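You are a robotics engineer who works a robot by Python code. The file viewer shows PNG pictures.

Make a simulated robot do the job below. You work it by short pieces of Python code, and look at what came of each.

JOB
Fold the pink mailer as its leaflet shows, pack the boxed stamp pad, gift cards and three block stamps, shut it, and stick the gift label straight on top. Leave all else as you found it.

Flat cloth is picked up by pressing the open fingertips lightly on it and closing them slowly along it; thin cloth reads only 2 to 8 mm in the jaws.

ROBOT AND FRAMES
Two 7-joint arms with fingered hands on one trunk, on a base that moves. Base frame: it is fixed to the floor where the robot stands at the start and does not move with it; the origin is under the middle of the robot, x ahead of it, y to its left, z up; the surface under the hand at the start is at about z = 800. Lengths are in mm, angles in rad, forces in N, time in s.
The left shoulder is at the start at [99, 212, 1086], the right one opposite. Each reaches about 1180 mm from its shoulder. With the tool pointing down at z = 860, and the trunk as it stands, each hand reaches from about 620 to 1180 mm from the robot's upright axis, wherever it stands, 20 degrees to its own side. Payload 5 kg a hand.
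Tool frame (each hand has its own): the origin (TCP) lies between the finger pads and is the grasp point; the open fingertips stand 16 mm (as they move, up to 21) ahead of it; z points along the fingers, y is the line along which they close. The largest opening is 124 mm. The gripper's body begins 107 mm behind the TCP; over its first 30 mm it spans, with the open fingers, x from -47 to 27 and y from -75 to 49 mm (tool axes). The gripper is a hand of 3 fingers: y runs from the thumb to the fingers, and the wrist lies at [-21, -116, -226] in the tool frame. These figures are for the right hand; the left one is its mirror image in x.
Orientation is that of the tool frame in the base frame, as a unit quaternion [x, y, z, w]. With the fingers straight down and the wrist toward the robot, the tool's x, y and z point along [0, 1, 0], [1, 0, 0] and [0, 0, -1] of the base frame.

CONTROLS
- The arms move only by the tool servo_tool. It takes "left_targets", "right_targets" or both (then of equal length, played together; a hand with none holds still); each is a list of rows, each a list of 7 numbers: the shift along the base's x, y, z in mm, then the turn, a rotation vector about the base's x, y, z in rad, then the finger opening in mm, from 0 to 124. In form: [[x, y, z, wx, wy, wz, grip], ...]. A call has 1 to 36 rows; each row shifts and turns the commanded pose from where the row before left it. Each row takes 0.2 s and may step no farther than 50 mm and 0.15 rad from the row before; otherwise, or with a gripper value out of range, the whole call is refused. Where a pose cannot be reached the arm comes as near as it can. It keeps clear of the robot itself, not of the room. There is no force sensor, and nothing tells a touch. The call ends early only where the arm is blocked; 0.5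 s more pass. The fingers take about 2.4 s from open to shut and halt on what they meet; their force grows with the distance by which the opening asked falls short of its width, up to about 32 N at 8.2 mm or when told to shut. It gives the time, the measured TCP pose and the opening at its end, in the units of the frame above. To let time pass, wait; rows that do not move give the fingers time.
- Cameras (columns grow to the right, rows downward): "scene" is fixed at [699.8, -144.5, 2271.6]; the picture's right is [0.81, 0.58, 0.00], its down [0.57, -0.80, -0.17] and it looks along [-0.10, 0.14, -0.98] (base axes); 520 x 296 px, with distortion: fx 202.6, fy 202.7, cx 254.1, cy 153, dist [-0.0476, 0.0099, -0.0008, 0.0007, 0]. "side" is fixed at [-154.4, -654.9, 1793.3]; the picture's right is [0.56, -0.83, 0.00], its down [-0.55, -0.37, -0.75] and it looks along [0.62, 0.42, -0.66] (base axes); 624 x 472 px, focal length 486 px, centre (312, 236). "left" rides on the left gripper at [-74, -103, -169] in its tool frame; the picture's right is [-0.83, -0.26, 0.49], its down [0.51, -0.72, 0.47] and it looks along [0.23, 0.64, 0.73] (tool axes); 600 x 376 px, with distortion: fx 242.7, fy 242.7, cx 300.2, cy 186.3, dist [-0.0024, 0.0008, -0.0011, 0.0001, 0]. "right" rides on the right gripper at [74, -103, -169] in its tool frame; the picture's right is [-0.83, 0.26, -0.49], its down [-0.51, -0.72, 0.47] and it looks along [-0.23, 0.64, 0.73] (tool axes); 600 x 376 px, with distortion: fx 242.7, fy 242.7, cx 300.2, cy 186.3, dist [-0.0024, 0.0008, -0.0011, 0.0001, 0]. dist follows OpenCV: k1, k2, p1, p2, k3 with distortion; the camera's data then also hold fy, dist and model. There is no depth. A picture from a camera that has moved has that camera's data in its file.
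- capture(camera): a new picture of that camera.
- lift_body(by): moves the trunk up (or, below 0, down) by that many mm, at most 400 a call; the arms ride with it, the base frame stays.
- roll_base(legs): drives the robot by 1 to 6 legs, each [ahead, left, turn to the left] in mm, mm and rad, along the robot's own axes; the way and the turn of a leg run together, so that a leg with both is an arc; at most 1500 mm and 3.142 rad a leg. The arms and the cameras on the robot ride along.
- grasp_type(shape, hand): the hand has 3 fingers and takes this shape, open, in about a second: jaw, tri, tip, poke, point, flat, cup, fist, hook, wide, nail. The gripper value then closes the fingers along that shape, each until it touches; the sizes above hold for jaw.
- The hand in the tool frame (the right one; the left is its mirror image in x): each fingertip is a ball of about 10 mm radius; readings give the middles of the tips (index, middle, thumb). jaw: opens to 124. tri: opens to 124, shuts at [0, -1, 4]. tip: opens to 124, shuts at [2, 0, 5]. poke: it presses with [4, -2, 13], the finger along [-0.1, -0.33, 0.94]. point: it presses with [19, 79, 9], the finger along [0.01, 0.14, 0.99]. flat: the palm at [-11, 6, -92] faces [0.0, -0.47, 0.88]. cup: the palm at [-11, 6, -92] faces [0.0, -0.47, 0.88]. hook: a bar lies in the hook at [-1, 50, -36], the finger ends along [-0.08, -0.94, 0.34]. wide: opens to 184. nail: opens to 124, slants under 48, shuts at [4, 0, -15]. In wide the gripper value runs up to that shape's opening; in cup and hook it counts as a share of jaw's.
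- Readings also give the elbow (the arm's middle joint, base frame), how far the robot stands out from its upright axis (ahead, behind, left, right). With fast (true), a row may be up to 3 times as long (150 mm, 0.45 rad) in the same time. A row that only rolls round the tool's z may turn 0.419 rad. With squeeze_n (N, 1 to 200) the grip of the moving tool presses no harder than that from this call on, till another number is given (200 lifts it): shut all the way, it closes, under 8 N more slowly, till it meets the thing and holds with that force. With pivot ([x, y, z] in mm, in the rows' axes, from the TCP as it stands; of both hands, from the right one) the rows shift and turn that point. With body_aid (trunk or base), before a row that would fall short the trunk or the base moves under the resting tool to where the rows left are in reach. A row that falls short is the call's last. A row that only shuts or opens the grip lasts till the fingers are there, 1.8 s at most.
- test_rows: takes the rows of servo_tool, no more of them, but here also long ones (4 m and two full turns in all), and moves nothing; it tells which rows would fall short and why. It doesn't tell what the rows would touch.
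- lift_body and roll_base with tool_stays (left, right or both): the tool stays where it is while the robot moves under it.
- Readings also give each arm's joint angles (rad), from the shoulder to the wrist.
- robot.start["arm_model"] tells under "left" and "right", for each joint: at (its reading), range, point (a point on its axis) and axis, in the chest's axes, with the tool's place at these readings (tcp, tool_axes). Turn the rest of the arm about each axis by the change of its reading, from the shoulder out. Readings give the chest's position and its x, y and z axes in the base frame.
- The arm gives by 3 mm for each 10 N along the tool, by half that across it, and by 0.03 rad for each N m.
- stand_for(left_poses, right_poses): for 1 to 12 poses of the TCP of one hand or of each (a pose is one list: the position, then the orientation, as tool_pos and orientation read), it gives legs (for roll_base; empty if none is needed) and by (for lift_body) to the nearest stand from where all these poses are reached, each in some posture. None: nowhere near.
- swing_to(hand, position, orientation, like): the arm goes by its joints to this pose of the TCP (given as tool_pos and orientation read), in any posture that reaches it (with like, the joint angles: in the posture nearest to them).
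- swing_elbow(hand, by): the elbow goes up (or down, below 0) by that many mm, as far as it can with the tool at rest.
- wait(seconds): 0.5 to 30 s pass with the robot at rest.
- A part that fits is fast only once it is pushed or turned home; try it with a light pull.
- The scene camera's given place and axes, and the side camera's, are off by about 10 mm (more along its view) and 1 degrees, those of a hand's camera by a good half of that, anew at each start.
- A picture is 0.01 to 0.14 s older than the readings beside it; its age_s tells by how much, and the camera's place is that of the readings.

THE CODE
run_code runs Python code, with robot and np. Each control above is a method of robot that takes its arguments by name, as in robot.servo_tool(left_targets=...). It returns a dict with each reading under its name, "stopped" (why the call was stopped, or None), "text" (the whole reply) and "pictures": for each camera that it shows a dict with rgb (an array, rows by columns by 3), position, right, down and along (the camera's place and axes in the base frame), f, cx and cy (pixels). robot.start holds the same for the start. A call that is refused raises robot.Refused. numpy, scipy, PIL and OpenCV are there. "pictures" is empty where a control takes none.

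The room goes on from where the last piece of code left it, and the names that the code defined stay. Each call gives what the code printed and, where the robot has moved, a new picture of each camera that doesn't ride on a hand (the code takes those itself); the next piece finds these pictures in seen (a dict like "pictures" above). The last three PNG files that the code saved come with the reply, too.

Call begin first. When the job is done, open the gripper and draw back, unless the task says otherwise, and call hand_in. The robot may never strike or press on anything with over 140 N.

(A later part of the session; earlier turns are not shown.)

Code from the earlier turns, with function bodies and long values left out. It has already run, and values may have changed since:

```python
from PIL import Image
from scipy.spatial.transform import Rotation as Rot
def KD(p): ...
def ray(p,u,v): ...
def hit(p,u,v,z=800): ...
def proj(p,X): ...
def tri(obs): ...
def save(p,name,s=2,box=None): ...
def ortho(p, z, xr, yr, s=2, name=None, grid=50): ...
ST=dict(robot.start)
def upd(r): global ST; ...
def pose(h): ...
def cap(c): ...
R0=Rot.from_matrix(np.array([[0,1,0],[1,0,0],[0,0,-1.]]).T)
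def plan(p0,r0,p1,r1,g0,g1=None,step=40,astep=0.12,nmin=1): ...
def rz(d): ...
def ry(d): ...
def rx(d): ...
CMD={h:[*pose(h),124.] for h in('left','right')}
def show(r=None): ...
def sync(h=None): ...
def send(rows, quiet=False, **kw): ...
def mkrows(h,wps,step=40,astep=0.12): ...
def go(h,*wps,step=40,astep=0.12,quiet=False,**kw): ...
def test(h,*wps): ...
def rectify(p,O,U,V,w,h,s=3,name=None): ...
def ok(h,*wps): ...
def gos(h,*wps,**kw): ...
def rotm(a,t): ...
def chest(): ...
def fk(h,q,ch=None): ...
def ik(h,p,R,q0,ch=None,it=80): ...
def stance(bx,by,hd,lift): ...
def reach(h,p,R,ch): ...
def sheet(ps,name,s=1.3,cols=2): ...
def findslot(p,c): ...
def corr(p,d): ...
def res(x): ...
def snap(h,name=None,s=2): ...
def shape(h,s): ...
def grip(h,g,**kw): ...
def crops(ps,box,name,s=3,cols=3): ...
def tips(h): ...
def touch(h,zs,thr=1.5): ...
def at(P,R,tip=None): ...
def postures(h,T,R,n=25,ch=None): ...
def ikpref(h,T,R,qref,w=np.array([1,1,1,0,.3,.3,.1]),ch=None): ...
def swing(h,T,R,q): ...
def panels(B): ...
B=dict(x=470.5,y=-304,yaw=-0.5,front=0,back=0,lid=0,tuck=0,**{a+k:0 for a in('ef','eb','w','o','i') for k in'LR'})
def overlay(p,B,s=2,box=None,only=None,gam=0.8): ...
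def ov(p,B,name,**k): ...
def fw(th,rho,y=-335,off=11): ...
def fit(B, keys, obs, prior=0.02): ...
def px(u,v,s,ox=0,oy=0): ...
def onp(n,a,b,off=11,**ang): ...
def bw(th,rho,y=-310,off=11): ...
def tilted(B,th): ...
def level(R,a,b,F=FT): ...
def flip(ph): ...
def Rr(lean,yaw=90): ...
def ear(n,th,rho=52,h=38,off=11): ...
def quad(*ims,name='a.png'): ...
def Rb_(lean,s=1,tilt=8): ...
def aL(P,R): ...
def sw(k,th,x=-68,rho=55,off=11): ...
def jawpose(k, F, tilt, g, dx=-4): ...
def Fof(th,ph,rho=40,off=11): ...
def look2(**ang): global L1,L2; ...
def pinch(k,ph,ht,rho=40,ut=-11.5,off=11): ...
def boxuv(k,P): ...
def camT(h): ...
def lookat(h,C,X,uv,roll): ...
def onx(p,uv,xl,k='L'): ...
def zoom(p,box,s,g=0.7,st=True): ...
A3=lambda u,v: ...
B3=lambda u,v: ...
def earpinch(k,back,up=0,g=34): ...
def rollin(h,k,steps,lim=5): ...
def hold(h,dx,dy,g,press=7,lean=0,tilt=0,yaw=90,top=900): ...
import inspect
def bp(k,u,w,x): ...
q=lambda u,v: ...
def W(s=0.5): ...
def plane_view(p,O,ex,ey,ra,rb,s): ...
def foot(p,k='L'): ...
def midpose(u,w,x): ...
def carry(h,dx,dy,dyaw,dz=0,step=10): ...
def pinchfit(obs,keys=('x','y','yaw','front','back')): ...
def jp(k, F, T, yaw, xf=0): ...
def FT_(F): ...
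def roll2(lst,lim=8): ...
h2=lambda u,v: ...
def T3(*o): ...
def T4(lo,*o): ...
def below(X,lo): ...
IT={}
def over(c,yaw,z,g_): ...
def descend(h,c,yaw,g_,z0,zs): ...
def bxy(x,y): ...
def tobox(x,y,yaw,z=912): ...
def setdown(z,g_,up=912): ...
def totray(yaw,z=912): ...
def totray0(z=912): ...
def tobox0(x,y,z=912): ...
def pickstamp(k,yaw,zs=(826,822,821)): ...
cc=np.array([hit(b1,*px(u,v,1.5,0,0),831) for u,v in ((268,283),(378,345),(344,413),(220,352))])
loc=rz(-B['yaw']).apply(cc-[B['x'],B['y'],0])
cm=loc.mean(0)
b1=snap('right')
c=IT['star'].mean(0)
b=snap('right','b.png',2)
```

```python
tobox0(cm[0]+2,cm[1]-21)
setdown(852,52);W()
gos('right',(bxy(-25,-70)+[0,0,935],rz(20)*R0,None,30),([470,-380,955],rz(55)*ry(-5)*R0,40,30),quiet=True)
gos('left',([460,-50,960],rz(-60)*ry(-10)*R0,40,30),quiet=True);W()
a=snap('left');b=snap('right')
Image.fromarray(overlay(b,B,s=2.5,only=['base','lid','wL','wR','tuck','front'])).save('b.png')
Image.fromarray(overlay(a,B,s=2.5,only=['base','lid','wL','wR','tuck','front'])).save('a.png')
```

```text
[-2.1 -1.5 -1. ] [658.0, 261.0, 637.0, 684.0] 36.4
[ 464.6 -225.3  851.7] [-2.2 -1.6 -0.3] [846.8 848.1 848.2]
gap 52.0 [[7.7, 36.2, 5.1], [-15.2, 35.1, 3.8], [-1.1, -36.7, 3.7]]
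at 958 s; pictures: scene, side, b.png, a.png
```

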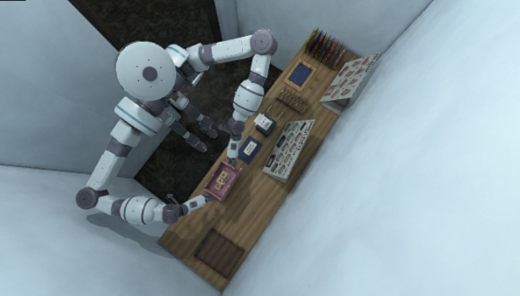

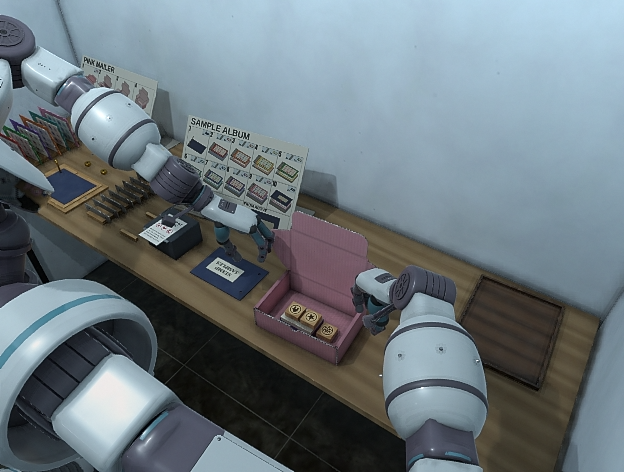

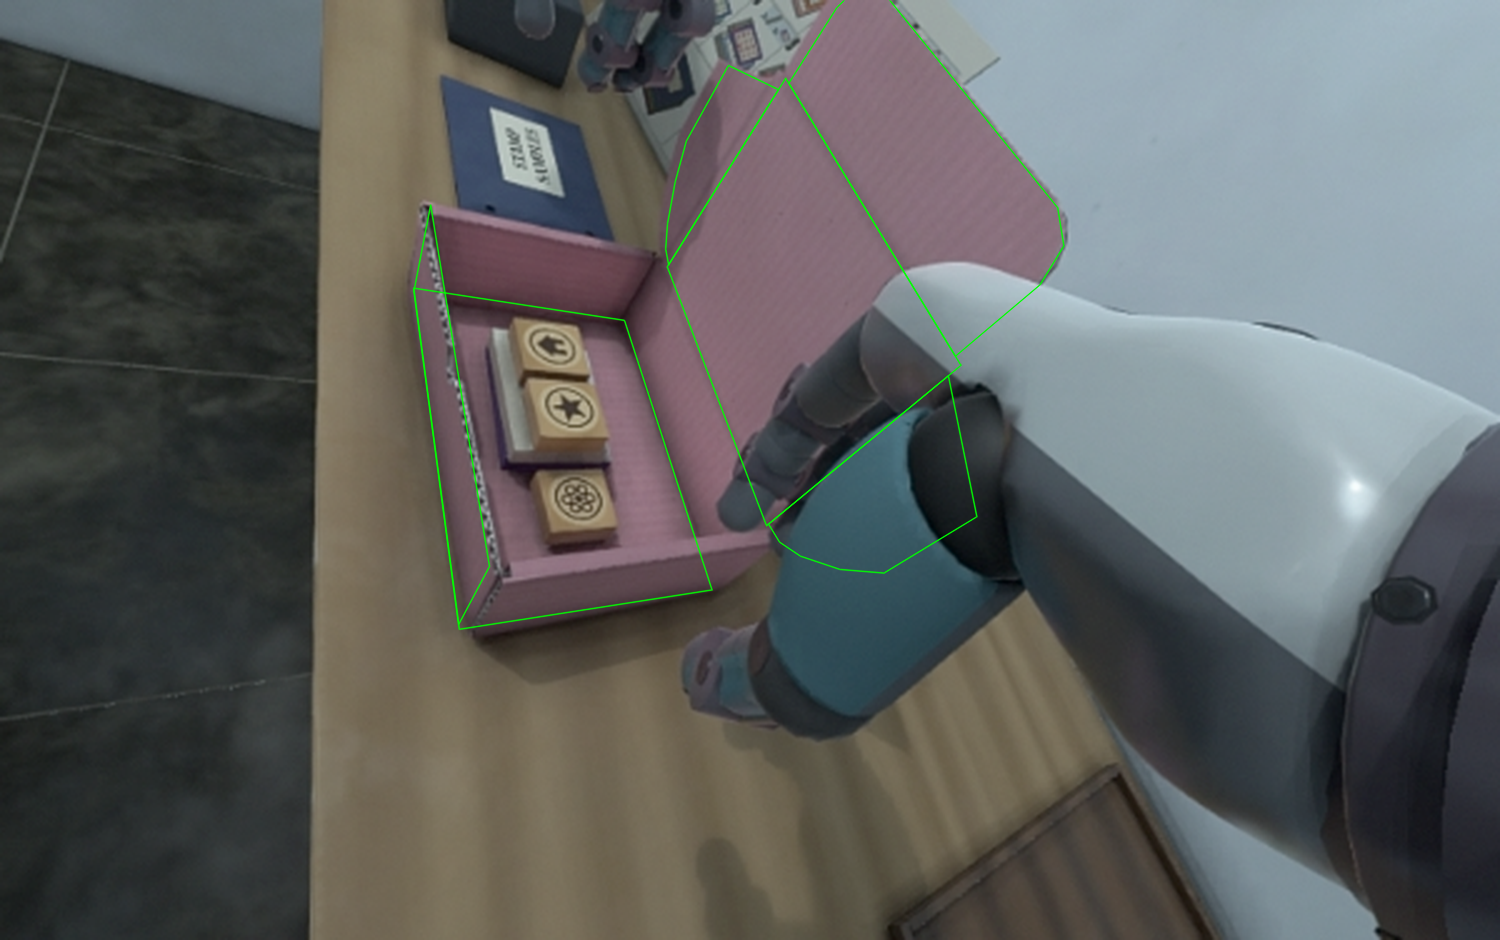

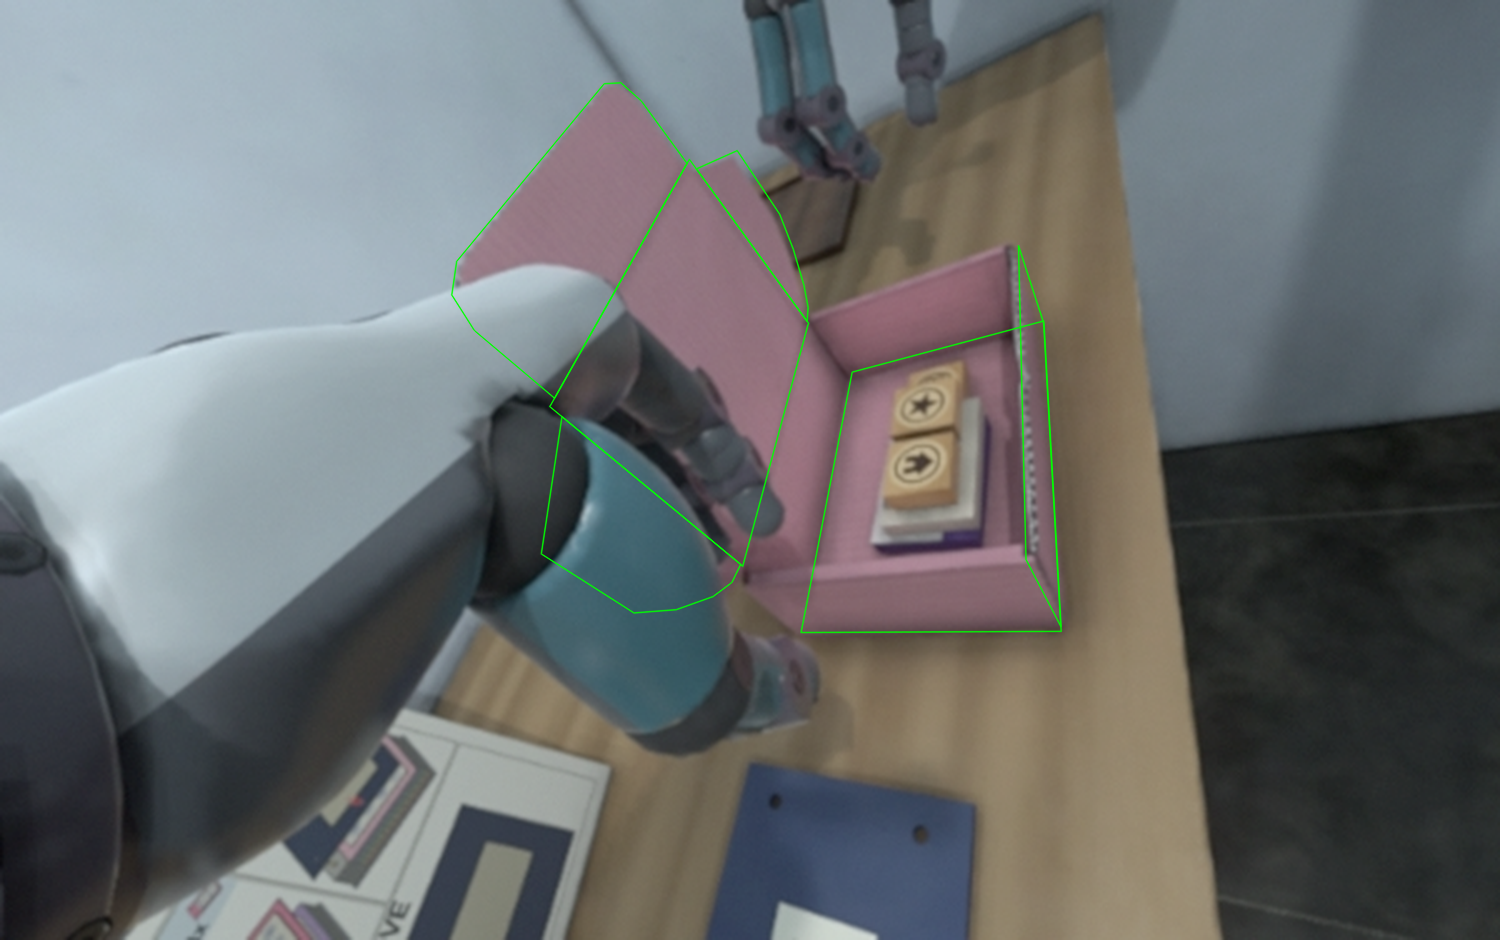

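```python
obs=[(b,'base',(-74.3,-115.5),q(473,634)),(b,'front',(-67.5,-113),q(501,574)),(b,'front',(-67.5,113),q(426,207)),(b,'oR',(75,0),q(716,591)),(b,'wL',(117,58),q(721,61)),(b,'wL',(137,0),q(773,86)),
     (a,'oL',(-75,0),q(1064,628)),(a,'oL',(75,0),q(803,630)),(a,'oL',(-75,68),q(1032,563)),(a,'front',(-67.5,-113),q(1014,247)),(a,'wR',(117,-58),q(731,153))]
fit(B,['x','y','yaw','front','back','lid'],obs)
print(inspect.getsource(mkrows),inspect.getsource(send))
def wingR(k,psi):
    s=1 if k=='L' else -1;bb=dict(B);bb['w'+k]=psi;M=panels(bb)['w'+k][1].as_matrix()
    z=-s*M[:,1];y=-M[:,2];return Rot.from_matrix(np.c_[np.cross(y,z),y,z])
def wingpose(k,th,psi,rho=40,g_=0,a_=92):
    s=1 if k=='L' else -1;R=wingR(k,psi)
    return (onp('w'+k,a_,s*rho,0,**{'w'+k:th})-R.apply([0,0,4]),R,g_)
HK={'L':'left','R':'right'}
for k in 'LR':
    pts=[wingpose(k,0,0,110,40),wingpose(k,0,0,40,40),wingpose(k,30,42),wingpose(k,85,60),wingpose(k,0,0,-20,40)]
    print(k,pts[0][0],ok(HK[k],*pts))
```

```text
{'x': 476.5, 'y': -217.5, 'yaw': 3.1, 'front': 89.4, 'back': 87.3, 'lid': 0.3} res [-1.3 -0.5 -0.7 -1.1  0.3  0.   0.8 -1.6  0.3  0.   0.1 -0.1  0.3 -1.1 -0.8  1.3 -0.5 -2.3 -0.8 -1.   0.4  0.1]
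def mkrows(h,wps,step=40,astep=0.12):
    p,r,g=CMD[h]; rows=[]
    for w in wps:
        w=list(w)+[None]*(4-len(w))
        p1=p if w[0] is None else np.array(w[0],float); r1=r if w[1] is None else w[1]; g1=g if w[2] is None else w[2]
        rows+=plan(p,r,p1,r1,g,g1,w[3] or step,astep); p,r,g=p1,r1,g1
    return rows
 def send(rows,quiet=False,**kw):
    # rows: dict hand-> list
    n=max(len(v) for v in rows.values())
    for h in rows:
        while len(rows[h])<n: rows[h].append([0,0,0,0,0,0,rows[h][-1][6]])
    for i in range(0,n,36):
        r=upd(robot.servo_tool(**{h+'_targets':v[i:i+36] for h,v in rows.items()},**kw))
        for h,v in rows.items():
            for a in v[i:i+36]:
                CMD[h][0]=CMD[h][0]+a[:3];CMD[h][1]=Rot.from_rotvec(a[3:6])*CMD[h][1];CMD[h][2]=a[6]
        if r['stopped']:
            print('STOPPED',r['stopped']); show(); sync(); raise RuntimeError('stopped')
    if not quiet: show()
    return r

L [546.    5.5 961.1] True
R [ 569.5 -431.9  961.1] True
at 958 s; pictures: scene, side
```

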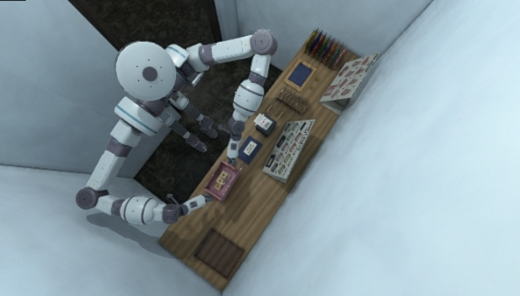

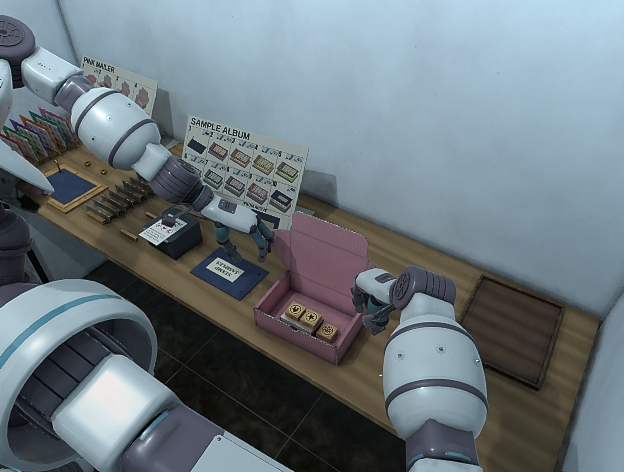

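```python
def wingR(k,psi,pitch=10):
    s=1 if k=='L' else -1;bb=dict(B);bb['w'+k]=psi;M=panels(bb)['w'+k][1].as_matrix()
    z=-s*M[:,1];y=-M[:,2];R=Rot.from_matrix(np.c_[np.cross(y,z),y,z])
    return Rot.from_rotvec(y*np.radians(-s*pitch))*R
print(wingR('L',0).apply([0,0,1]),wingR('R',0).apply([0,0,1]))
for k in 'LR':
    P,R,_=wingpose(k,0,0,95,40)
    gos(HK[k],(P+[-85,0,20],R,40,30),quiet=True)
    gos(HK[k],(P,R,40,20),quiet=True)
W();show();print(ST['stands out'])
a=snap('left');b=snap('right')
quad(overlay(b,B,s=1.5,only=['lid','wL','wR','tuck','front']),overlay(a,B,s=1.5,only=['lid','wL','wR','tuck','front']))
```

```text
[ 0.1 -1.   0.2] [-0.   1.   0.2]
left [546.2  -8.2 964.8] cmd-err [-0.6  1.3  4.4] ang 0.005 gap 38.1 elb [106.9, 522.1, 900.7]
right [ 564.4 -417.5  961.2] cmd-err [-4.2 -0.7  0.8] ang 0.007 gap 40.6 elb [24.9, -551.5, 898.7]
[760.0, 262.0, 616.0, 708.0]
at 969 s; pictures: scene, side, a.png
```

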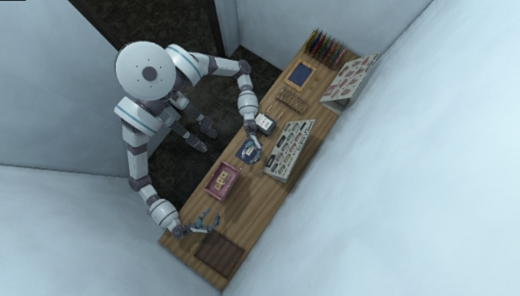

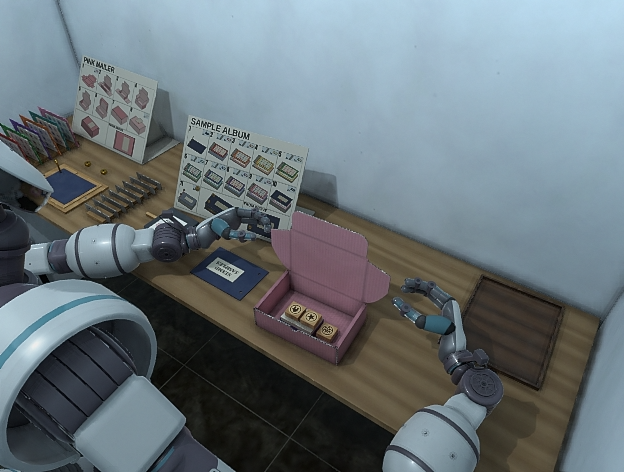

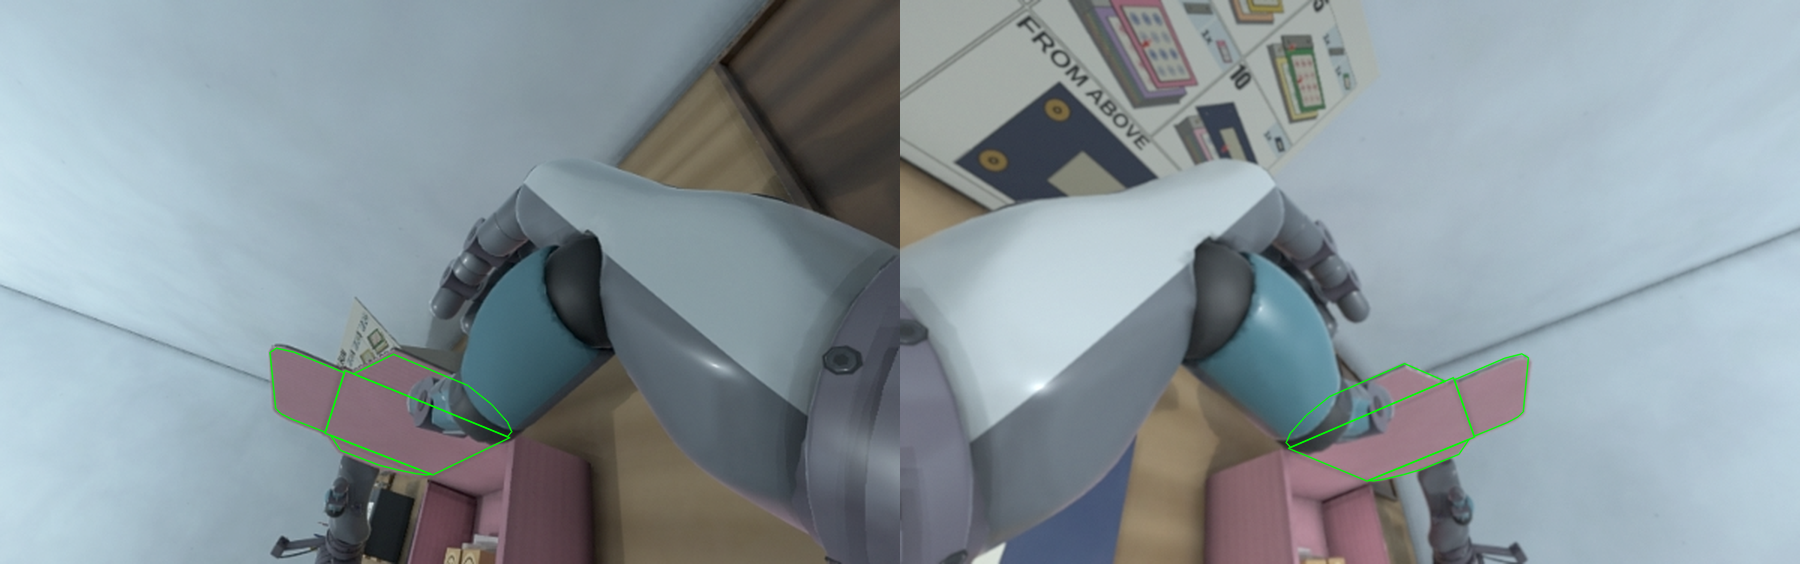

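```python
def wingR(k,psi,pitch=12):
    s=1 if k=='L' else -1;bb=dict(B);bb['w'+k]=psi;M=panels(bb)['w'+k][1].as_matrix()
    z=-s*M[:,1];y=-M[:,2];R=Rot.from_matrix(np.c_[np.cross(y,z),y,z])
    return Rot.from_rotvec(y*np.radians(s*pitch))*R
print(wingR('L',0).apply([0,0,1]),wingR('R',0).apply([0,0,1]))
go('left',(CMD['left'][0]+[0,0,45],None,None,10));W();show()
for k in 'LR':
    P,R,_=wingpose(k,0,0,95,40)
    gos(HK[k],(P+[0,0,20],R,40,10),(P,R,40,10),quiet=True)
W();show();print(ST['stands out'],ST['left_elbow'])
c=cap('side');Image.fromarray(zoom(c,(110,170,290,300),7,st=False)).save('a.png')
c=cap('scene');Image.fromarray(zoom(c,(220,90,310,180),9,st=False)).save('b.png')
```

```text
[ 0.  -1.  -0.2] [-0.1  1.  -0.2]
left [ 546.3   -6.3 1007.7] cmd-err [-0.5  3.2  2.3] ang 0.002 gap 38.1 elb [110.8, 521.5, 897.1]
right [ 565.  -417.2  961. ] cmd-err [-3.6 -0.4  0.6] ang 0.007 gap 40.6 elb [24.9, -551.5, 898.7]
left [ 546.4   -6.6 1007.7] cmd-err [-0.4  2.9  2.3] ang 0.002 gap 38.1 elb [110.8, 521.5, 897.1]
right [ 565.  -417.2  961. ] cmd-err [-3.6 -0.4  0.6] ang 0.007 gap 40.6 elb [24.9, -551.5, 898.7]
left [546.9  -6.9 962.6] cmd-err [0.  2.7 0.6] ang 0.002 gap 38.1 elb [145.0, 553.0, 953.2]
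right [ 568.5 -417.7  960.8] cmd-err [-0.2 -0.9 -1.2] ang 0.004 gap 40.6 elb [26.2, -601.3, 959.0]
[763.0, 261.0, 647.0, 736.0] [145.0, 553.0, 953.2]
at 975 s; pictures: scene, side, a.png, b.png
```

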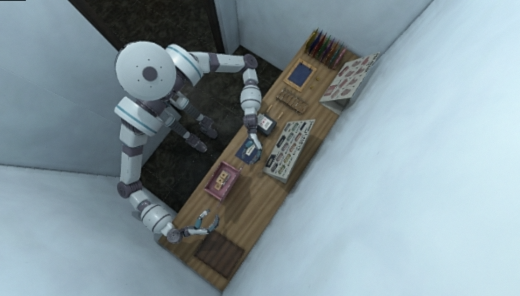

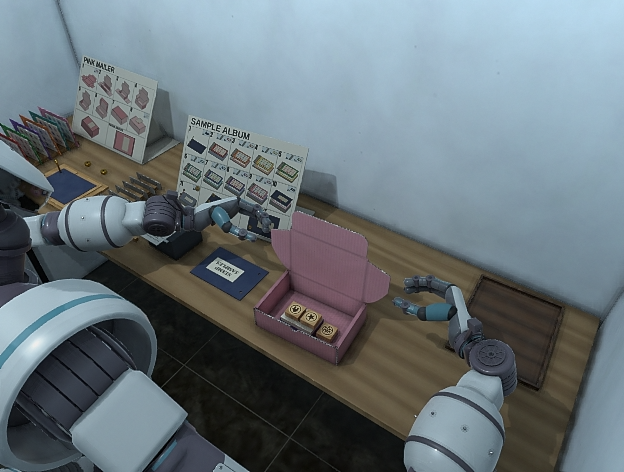

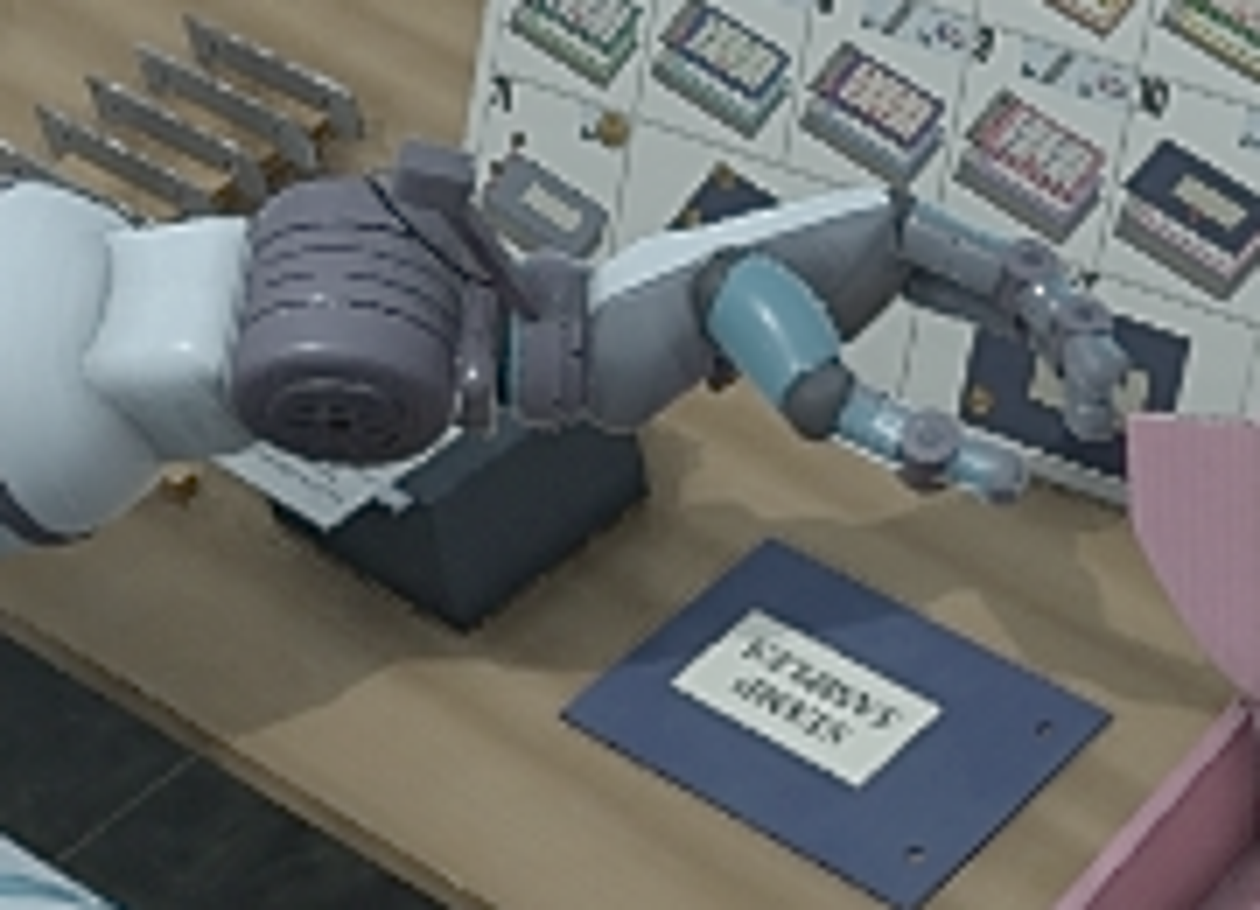

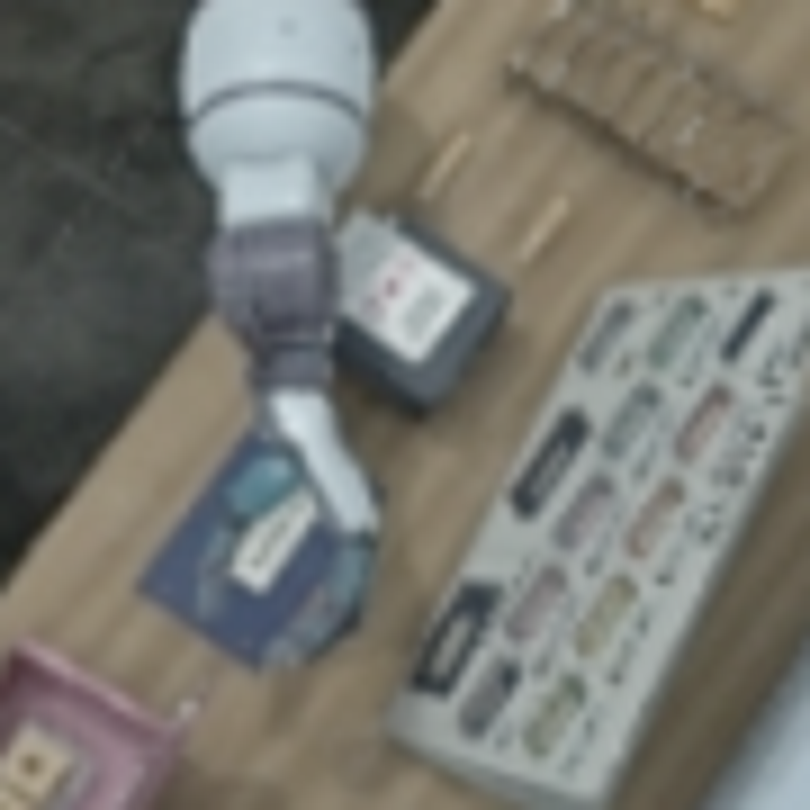

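```python
def go2(wl,wr,n=None,step=8,astep=0.07,**kw):
    rows={'left':[],'right':[]};cur={h:list(CMD[h]) for h in rows}
    for a_,b_ in zip(wl,wr):
        m=1
        for h,w in(('left',a_),('right',b_)):
            p,r,g_=cur[h];m=max(m,int(np.ceil(np.linalg.norm(w[0]-p)/step)),int(np.ceil((w[1]*r.inv()).magnitude()/astep)))
        for h,w in(('left',a_),('right',b_)):
            p,r,g_=cur[h];d=(np.array(w[0])-p)/m;rv=(w[1]*r.inv()).as_rotvec()/m
            rows[h]+=[list(map(float,np.r_[d,rv,g_+(w[2]-g_)*(i+1)/m])) for i in range(m)];cur[h]=[np.array(w[0]),w[1],w[2]]
    return send(rows,True,**kw)
OFF={'L':np.zeros(3),'R':np.zeros(3)}
def both(lst,fn=None,**kw):
    fn=fn or wingpose
    ws={k:[(lambda w:(w[0]+OFF[k],w[1],w[2]))(fn(k,*a_)) for a_ in lst] for k in 'LR'}
    return go2(ws['L'],ws['R'],**kw)
both([(0,0,42,40)],step=10);W()
for k in 'LR':
    OFF[k]=-(pose(HK[k])[0]-CMD[HK[k]][0])*0.7;print(k,OFF[k])
both([(0,0,42,40)]);
def lidloc(h):
    _,R,o=panels(B)['lid'];return R.inv().apply(tips(h)-o)
print(lidloc('left'),lidloc('right'))
send({'left':[[0,0,0,0,0,0,0.]],'right':[[0,0,0,0,0,0,0.]]},True,squeeze_n=200);W()
print(lidloc('left'),lidloc('right'))
ONL=['lid','wL','wR','tuck','front','base']
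def look(**ang):
    global a,b
    B.update(ang);a=snap('left');b=snap('right')
    return overlay(b,B,s=1.5,only=ONL),overlay(a,B,s=1.5,only=ONL)
ims=list(look())
both([(8,15,42),(18,30,42),(30,42,42)],step=5);W();show()
ims+=look(wL=30,wR=30)
quad(*ims)
```

```text
L [-0.1 -1.  -2.2]
R [1.5 1.6 0.3]
[[101.6 143.  -28.9]
 [ 76.9 148.4 -29.6]
 [ 92.4 145.5  31.9]] [[ 100.1 -144.4  -29.1]
 [  76.9 -151.4  -30.4]
 [  92.1 -148.1   30.8]]
[[102.  142.9  -6.7]
 [ 78.1 148.6  -7.9]
 [ 93.4 146.5   9.6]] [[  96.6 -145.2   -8.2]
 [  75.6 -148.3   -9.2]
 [  90.5 -147.9    8.7]]
left [526.8 -69.5 964.3] cmd-err [0.5 1.9 3.5] ang 0.003 gap 0.0 elb [25.9, 273.4, 758.9]
right [ 540.9 -359.8  962.7] cmd-err [-2.5 -2.8 -0.6] ang 0.008 gap 0.0 elb [-17.4, -691.7, 1185.1]
at 984 s; pictures: scene, side, a.png
```

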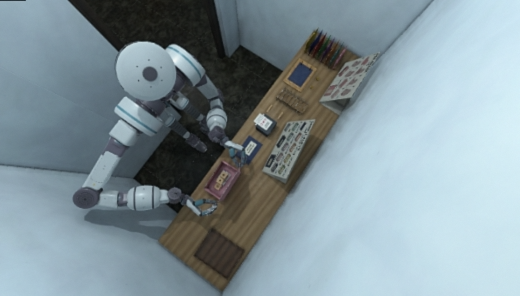

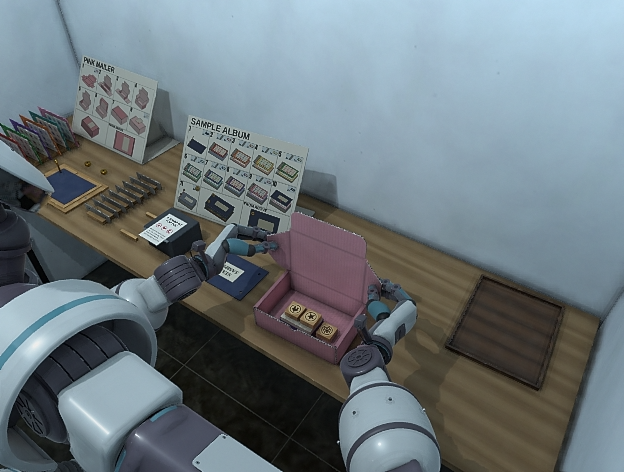

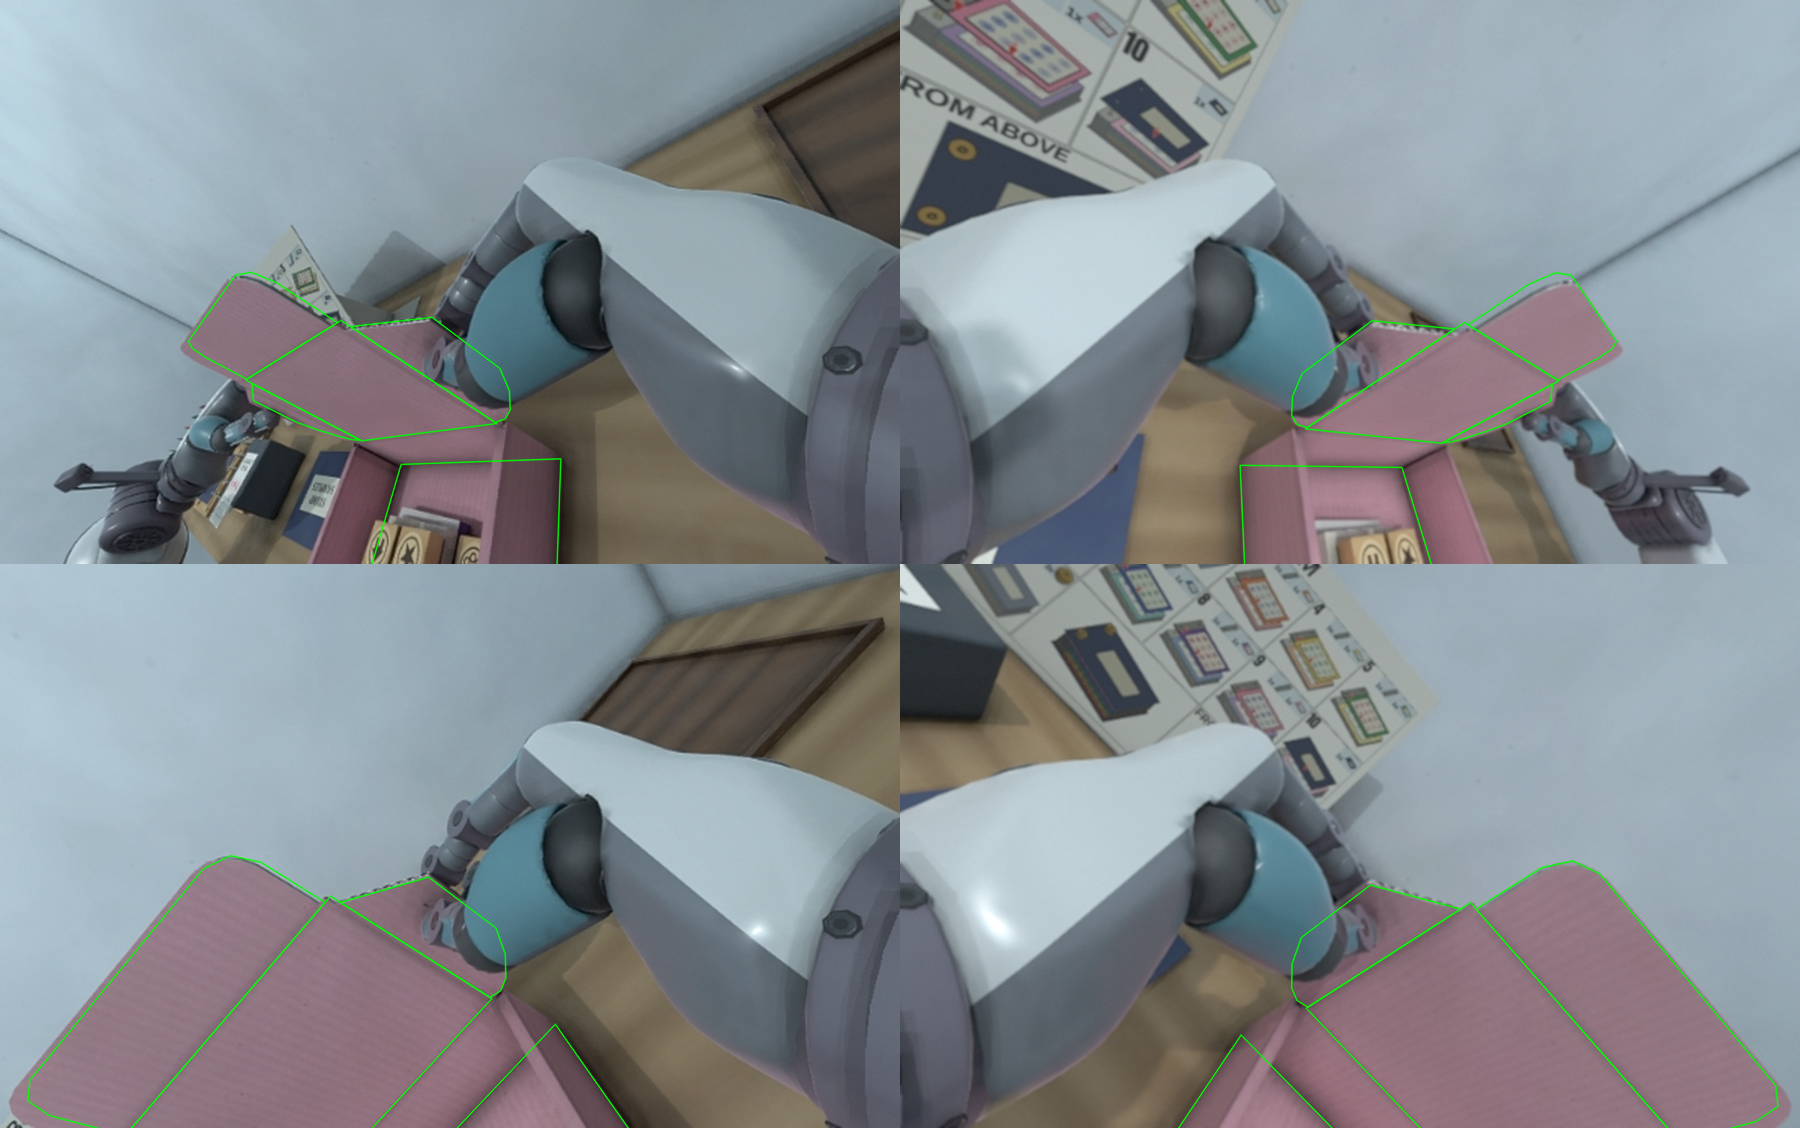

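```python
both([(45,50,42),(60,56,42)],step=5);W();show()
ims=list(look(wL=60,wR=60))
both([(75,59,42),(90,60,42)],step=4,squeeze_n=16);W();show();print(lidloc('left'),lidloc('right'))
ims+=look(wL=90,wR=90)
quad(*ims)
```

```text
left [511.9 -85.2 964.3] cmd-err [0.7 3.1 2.8] ang 0.007 gap 0.0 elb [52.5, 241.9, 763.1]
right [ 524.5 -344.9  964.6] cmd-err [-2.1 -3.1  0.6] ang 0.007 gap 0.0 elb [-27.3, -684.4, 1131.8]
left [ 507.4 -103.7  963. ] cmd-err [0.8 6.2 1.3] ang 0.017 gap 0.0 elb [48.5, 203.1, 762.6]
right [ 517.3 -326.6  964.1] cmd-err [-2.4 -5.7 -0.1] ang 0.018 gap 0.3 elb [-25.2, -667.9, 1086.7]
[[100.2 116.1  34.4]
 [ 76.5 118.7  40.1]
 [ 93.2  99.6  46.5]] [[  99.4 -116.4   36.1]
 [  77.  -119.    41.6]
 [  94.1  -99.3   49. ]]
at 988 s; pictures: scene, side, a.png
```

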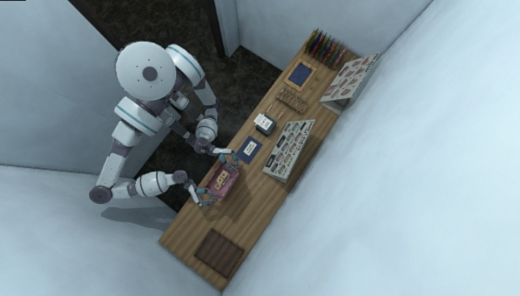

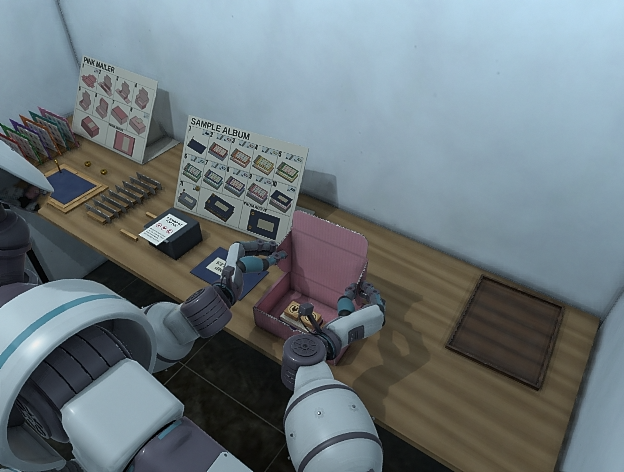

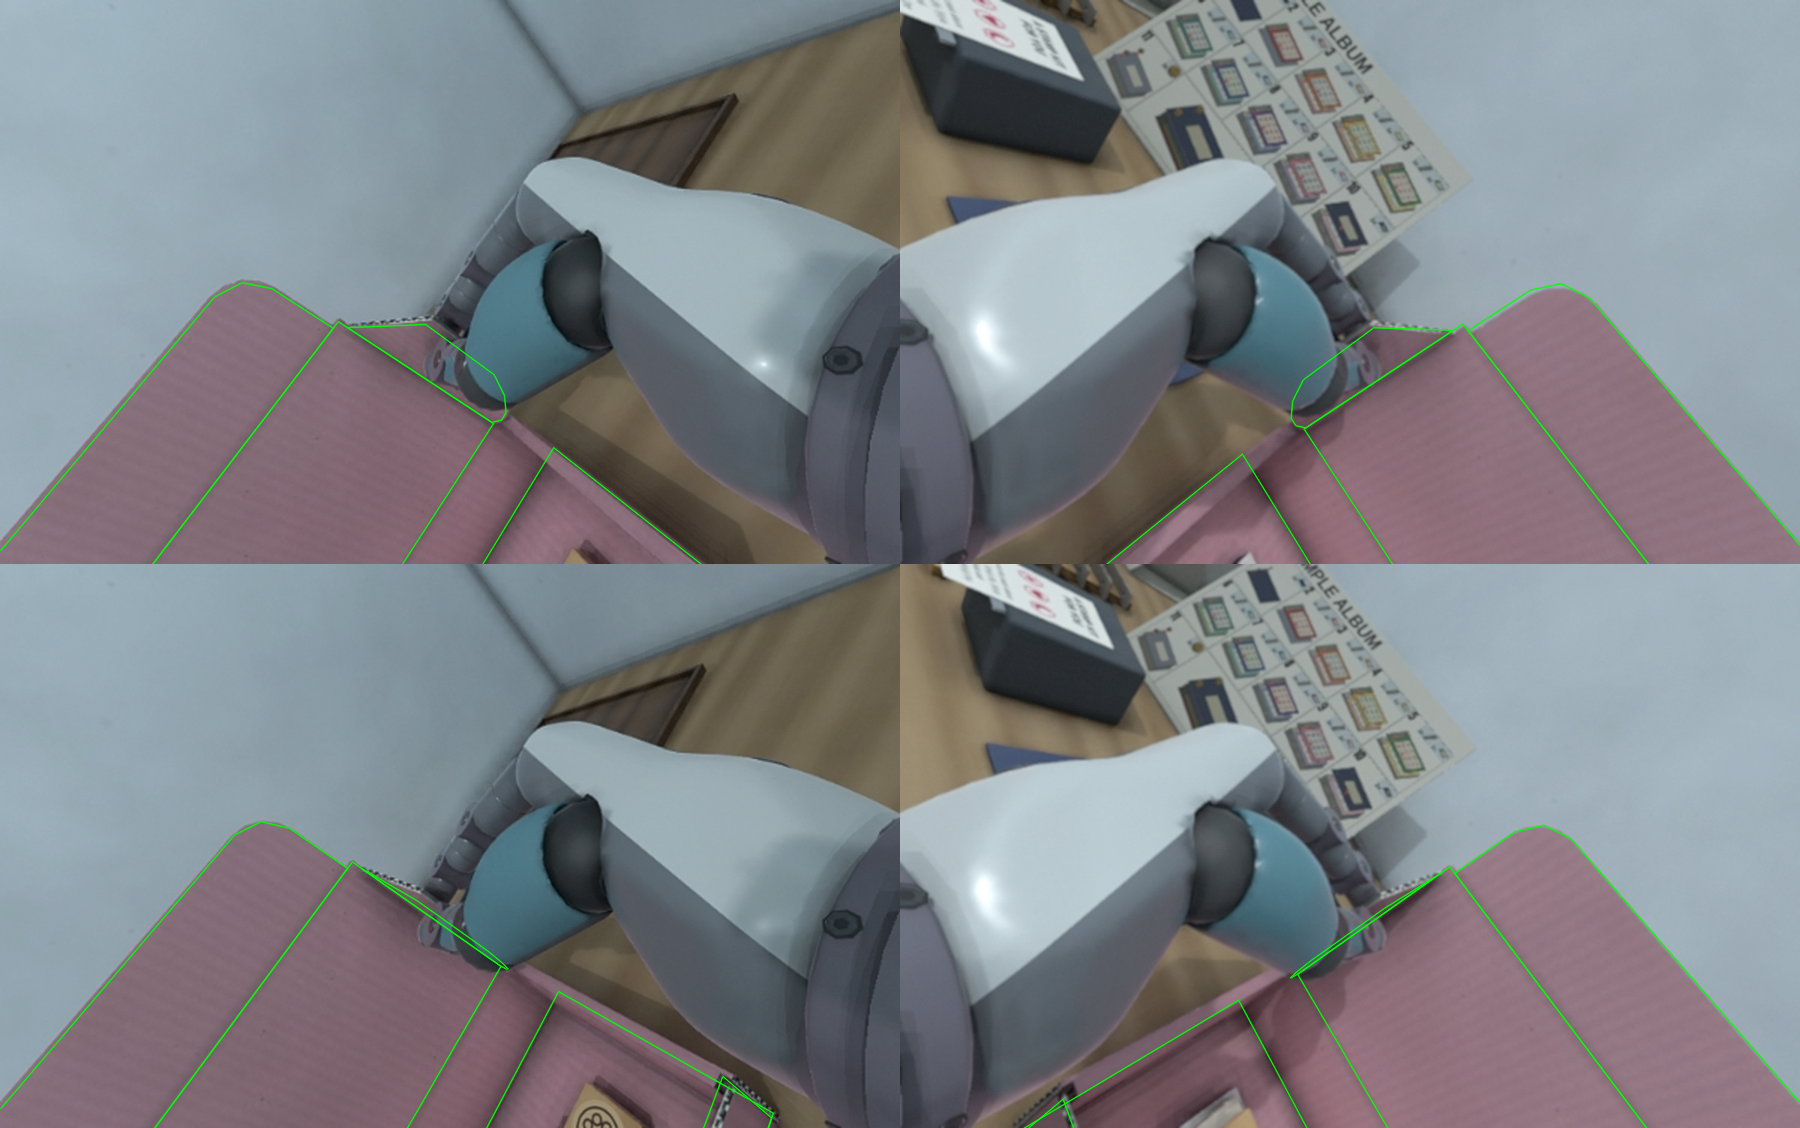

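```python
both([(100,62,42),(112,63,42)],step=4);W();show();print(lidloc('left'),lidloc('right'))
ims=list(look(wL=105,wR=105))
both([(126,63,43)],step=3);W();show();print(lidloc('left'),lidloc('right'))
ims+=look(wL=118,wR=118)
quad(*ims)
```

```text
left [ 510.4 -115.7  965.3] cmd-err [-0.   9.9  3.7] ang 0.030 gap 0.0 elb [52.8, 173.5, 762.9]
right [ 520.  -312.   963.1] cmd-err [-1.8 -7.2 -1. ] ang 0.033 gap 0.0 elb [-17.5, -653.8, 1042.3]
[[101.5 108.8  29.5]
 [ 77.6 110.5  36.2]
 [ 95.6  87.4  43.4]] [[  99.8 -104.8   29.3]
 [  74.9 -106.    35.6]
 [  93.6  -82.7   44.9]]
left [ 515.1 -124.2  965.1] cmd-err [ 0.  10.7  3.7] ang 0.037 gap 0.1 elb [59.4, 166.0, 763.9]
right [ 522.8 -304.9  963.9] cmd-err [-2.7 -9.8 -0. ] ang 0.042 gap 0.0 elb [-14.1, -642.1, 1028.0]
[[101.4 100.5  23.8]
 [ 77.9 104.   30.4]
 [ 95.4  76.9  38.2]] [[ 100.6  -99.4   25.2]
 [  75.2 -101.7   30.4]
 [  94.8  -75.9   41.6]]
at 992 s; pictures: scene, side, a.png
```

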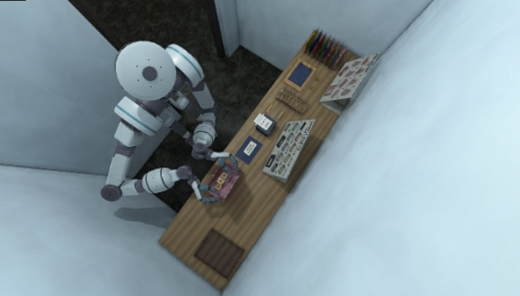

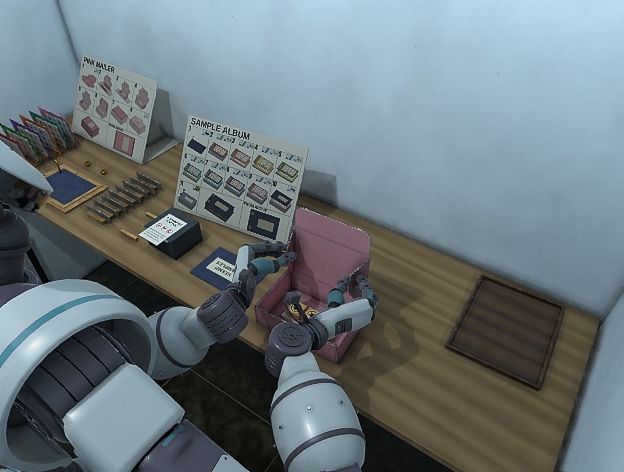

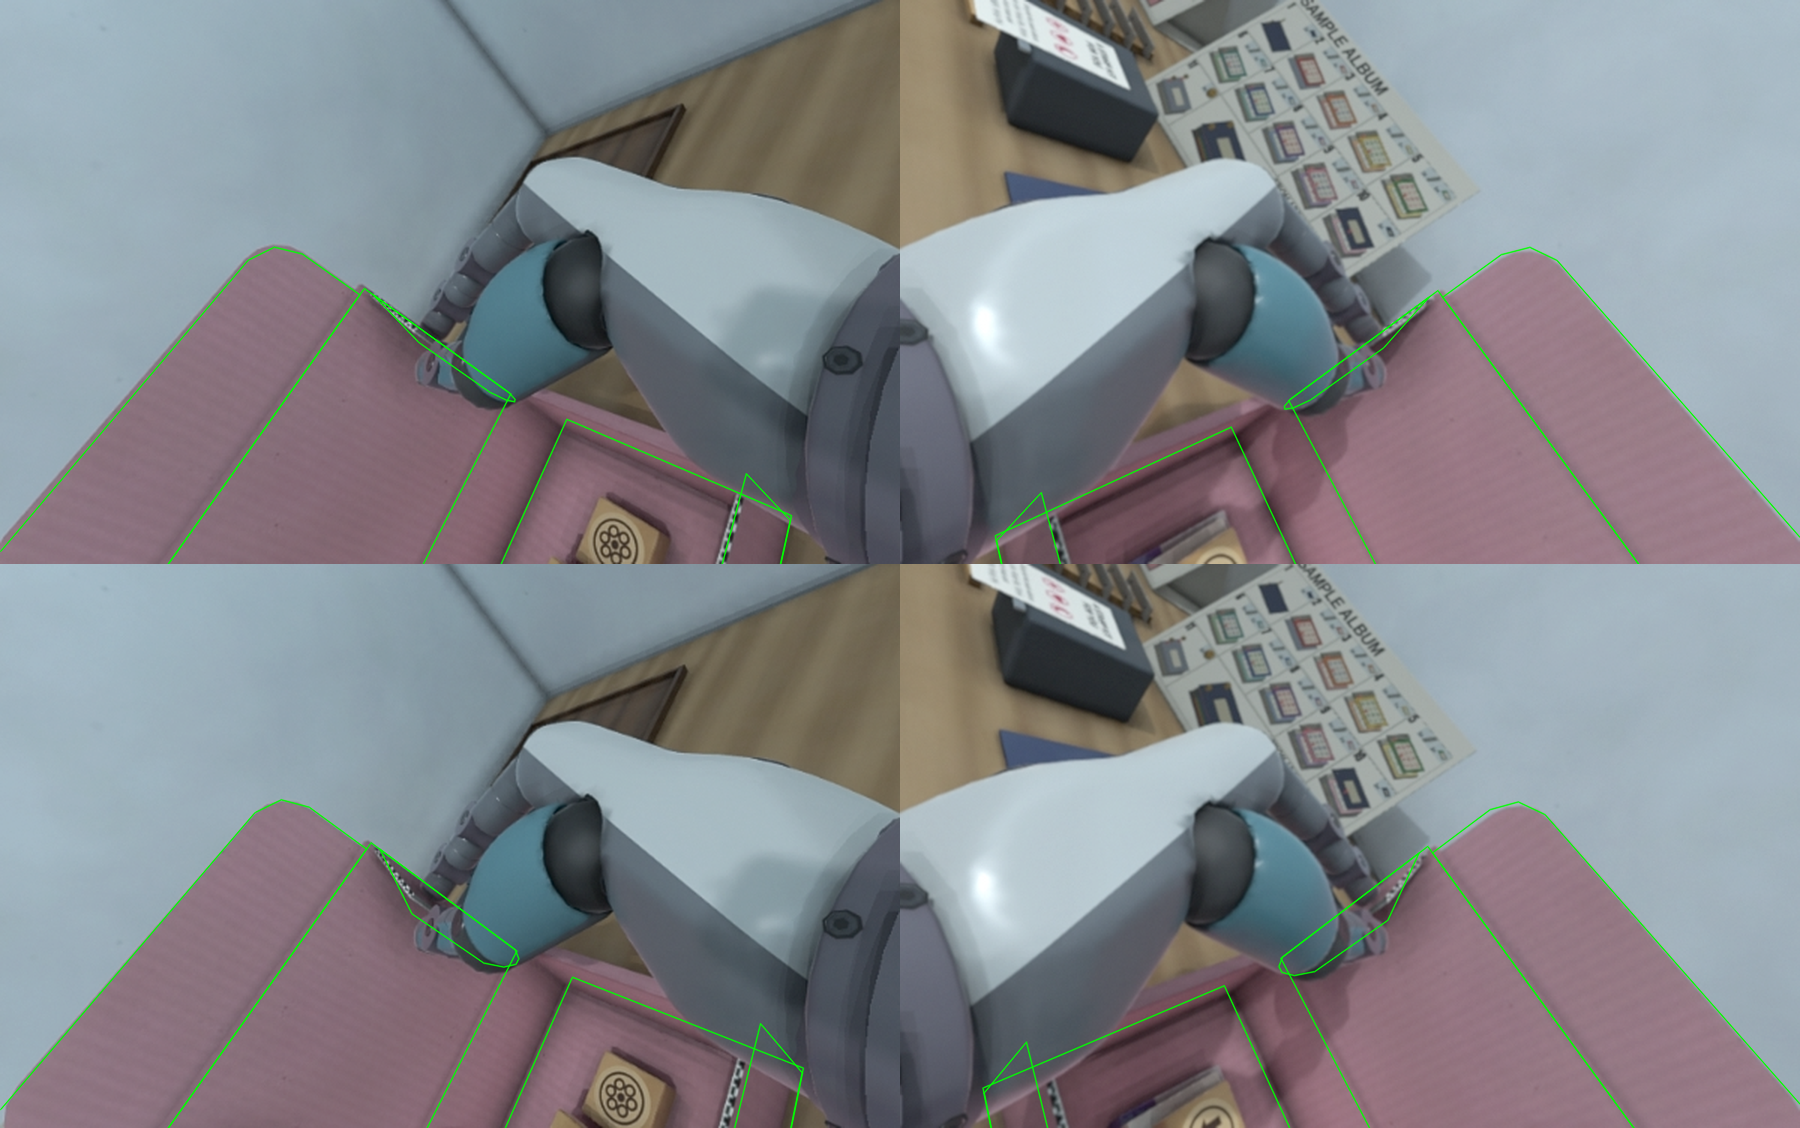

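```python
def wp2(k,inw,front,psi,g_=0):
    s=1 if k=='L' else -1;R=wingR(k,psi);_,Rl_,o=panels(B)['lid']
    return (o+Rl_.apply([92,s*(105-inw),front])-R.apply([0,0,4]),R,g_)
both([(31,33,62),(38,31,61)],fn=wp2,step=3);W();show();print(lidloc('left'),lidloc('right'))
ims=list(look(wL=122,wR=122))
both([(25,36,62),(8,42,62),(-4,42,62)],fn=wp2,step=4);W()
send({'left':[[0,0,0,0,0,0,36.]],'right':[[0,0,0,0,0,0,36.]]},True);W()
ims+=look(wL=82,wR=82)
quad(*ims)
```

```text
left [ 521.1 -145.5  965.1] cmd-err [1.5 1.8 3.9] ang 0.003 gap 0.0 elb [88.2, 180.4, 773.1]
right [ 526.8 -284.2  963.1] cmd-err [-1.8 -1.9 -0.7] ang 0.005 gap 0.0 elb [-11.2, -642.4, 1022.0]
[[102.6  75.2  22.9]
 [ 77.1  77.4  26.9]
 [ 95.5  61.2  34.7]] [[100.6 -72.1  24.9]
 [ 77.3 -73.5  32.4]
 [ 93.2 -64.3  35.3]]
at 1000 s; pictures: scene, side, a.png
```

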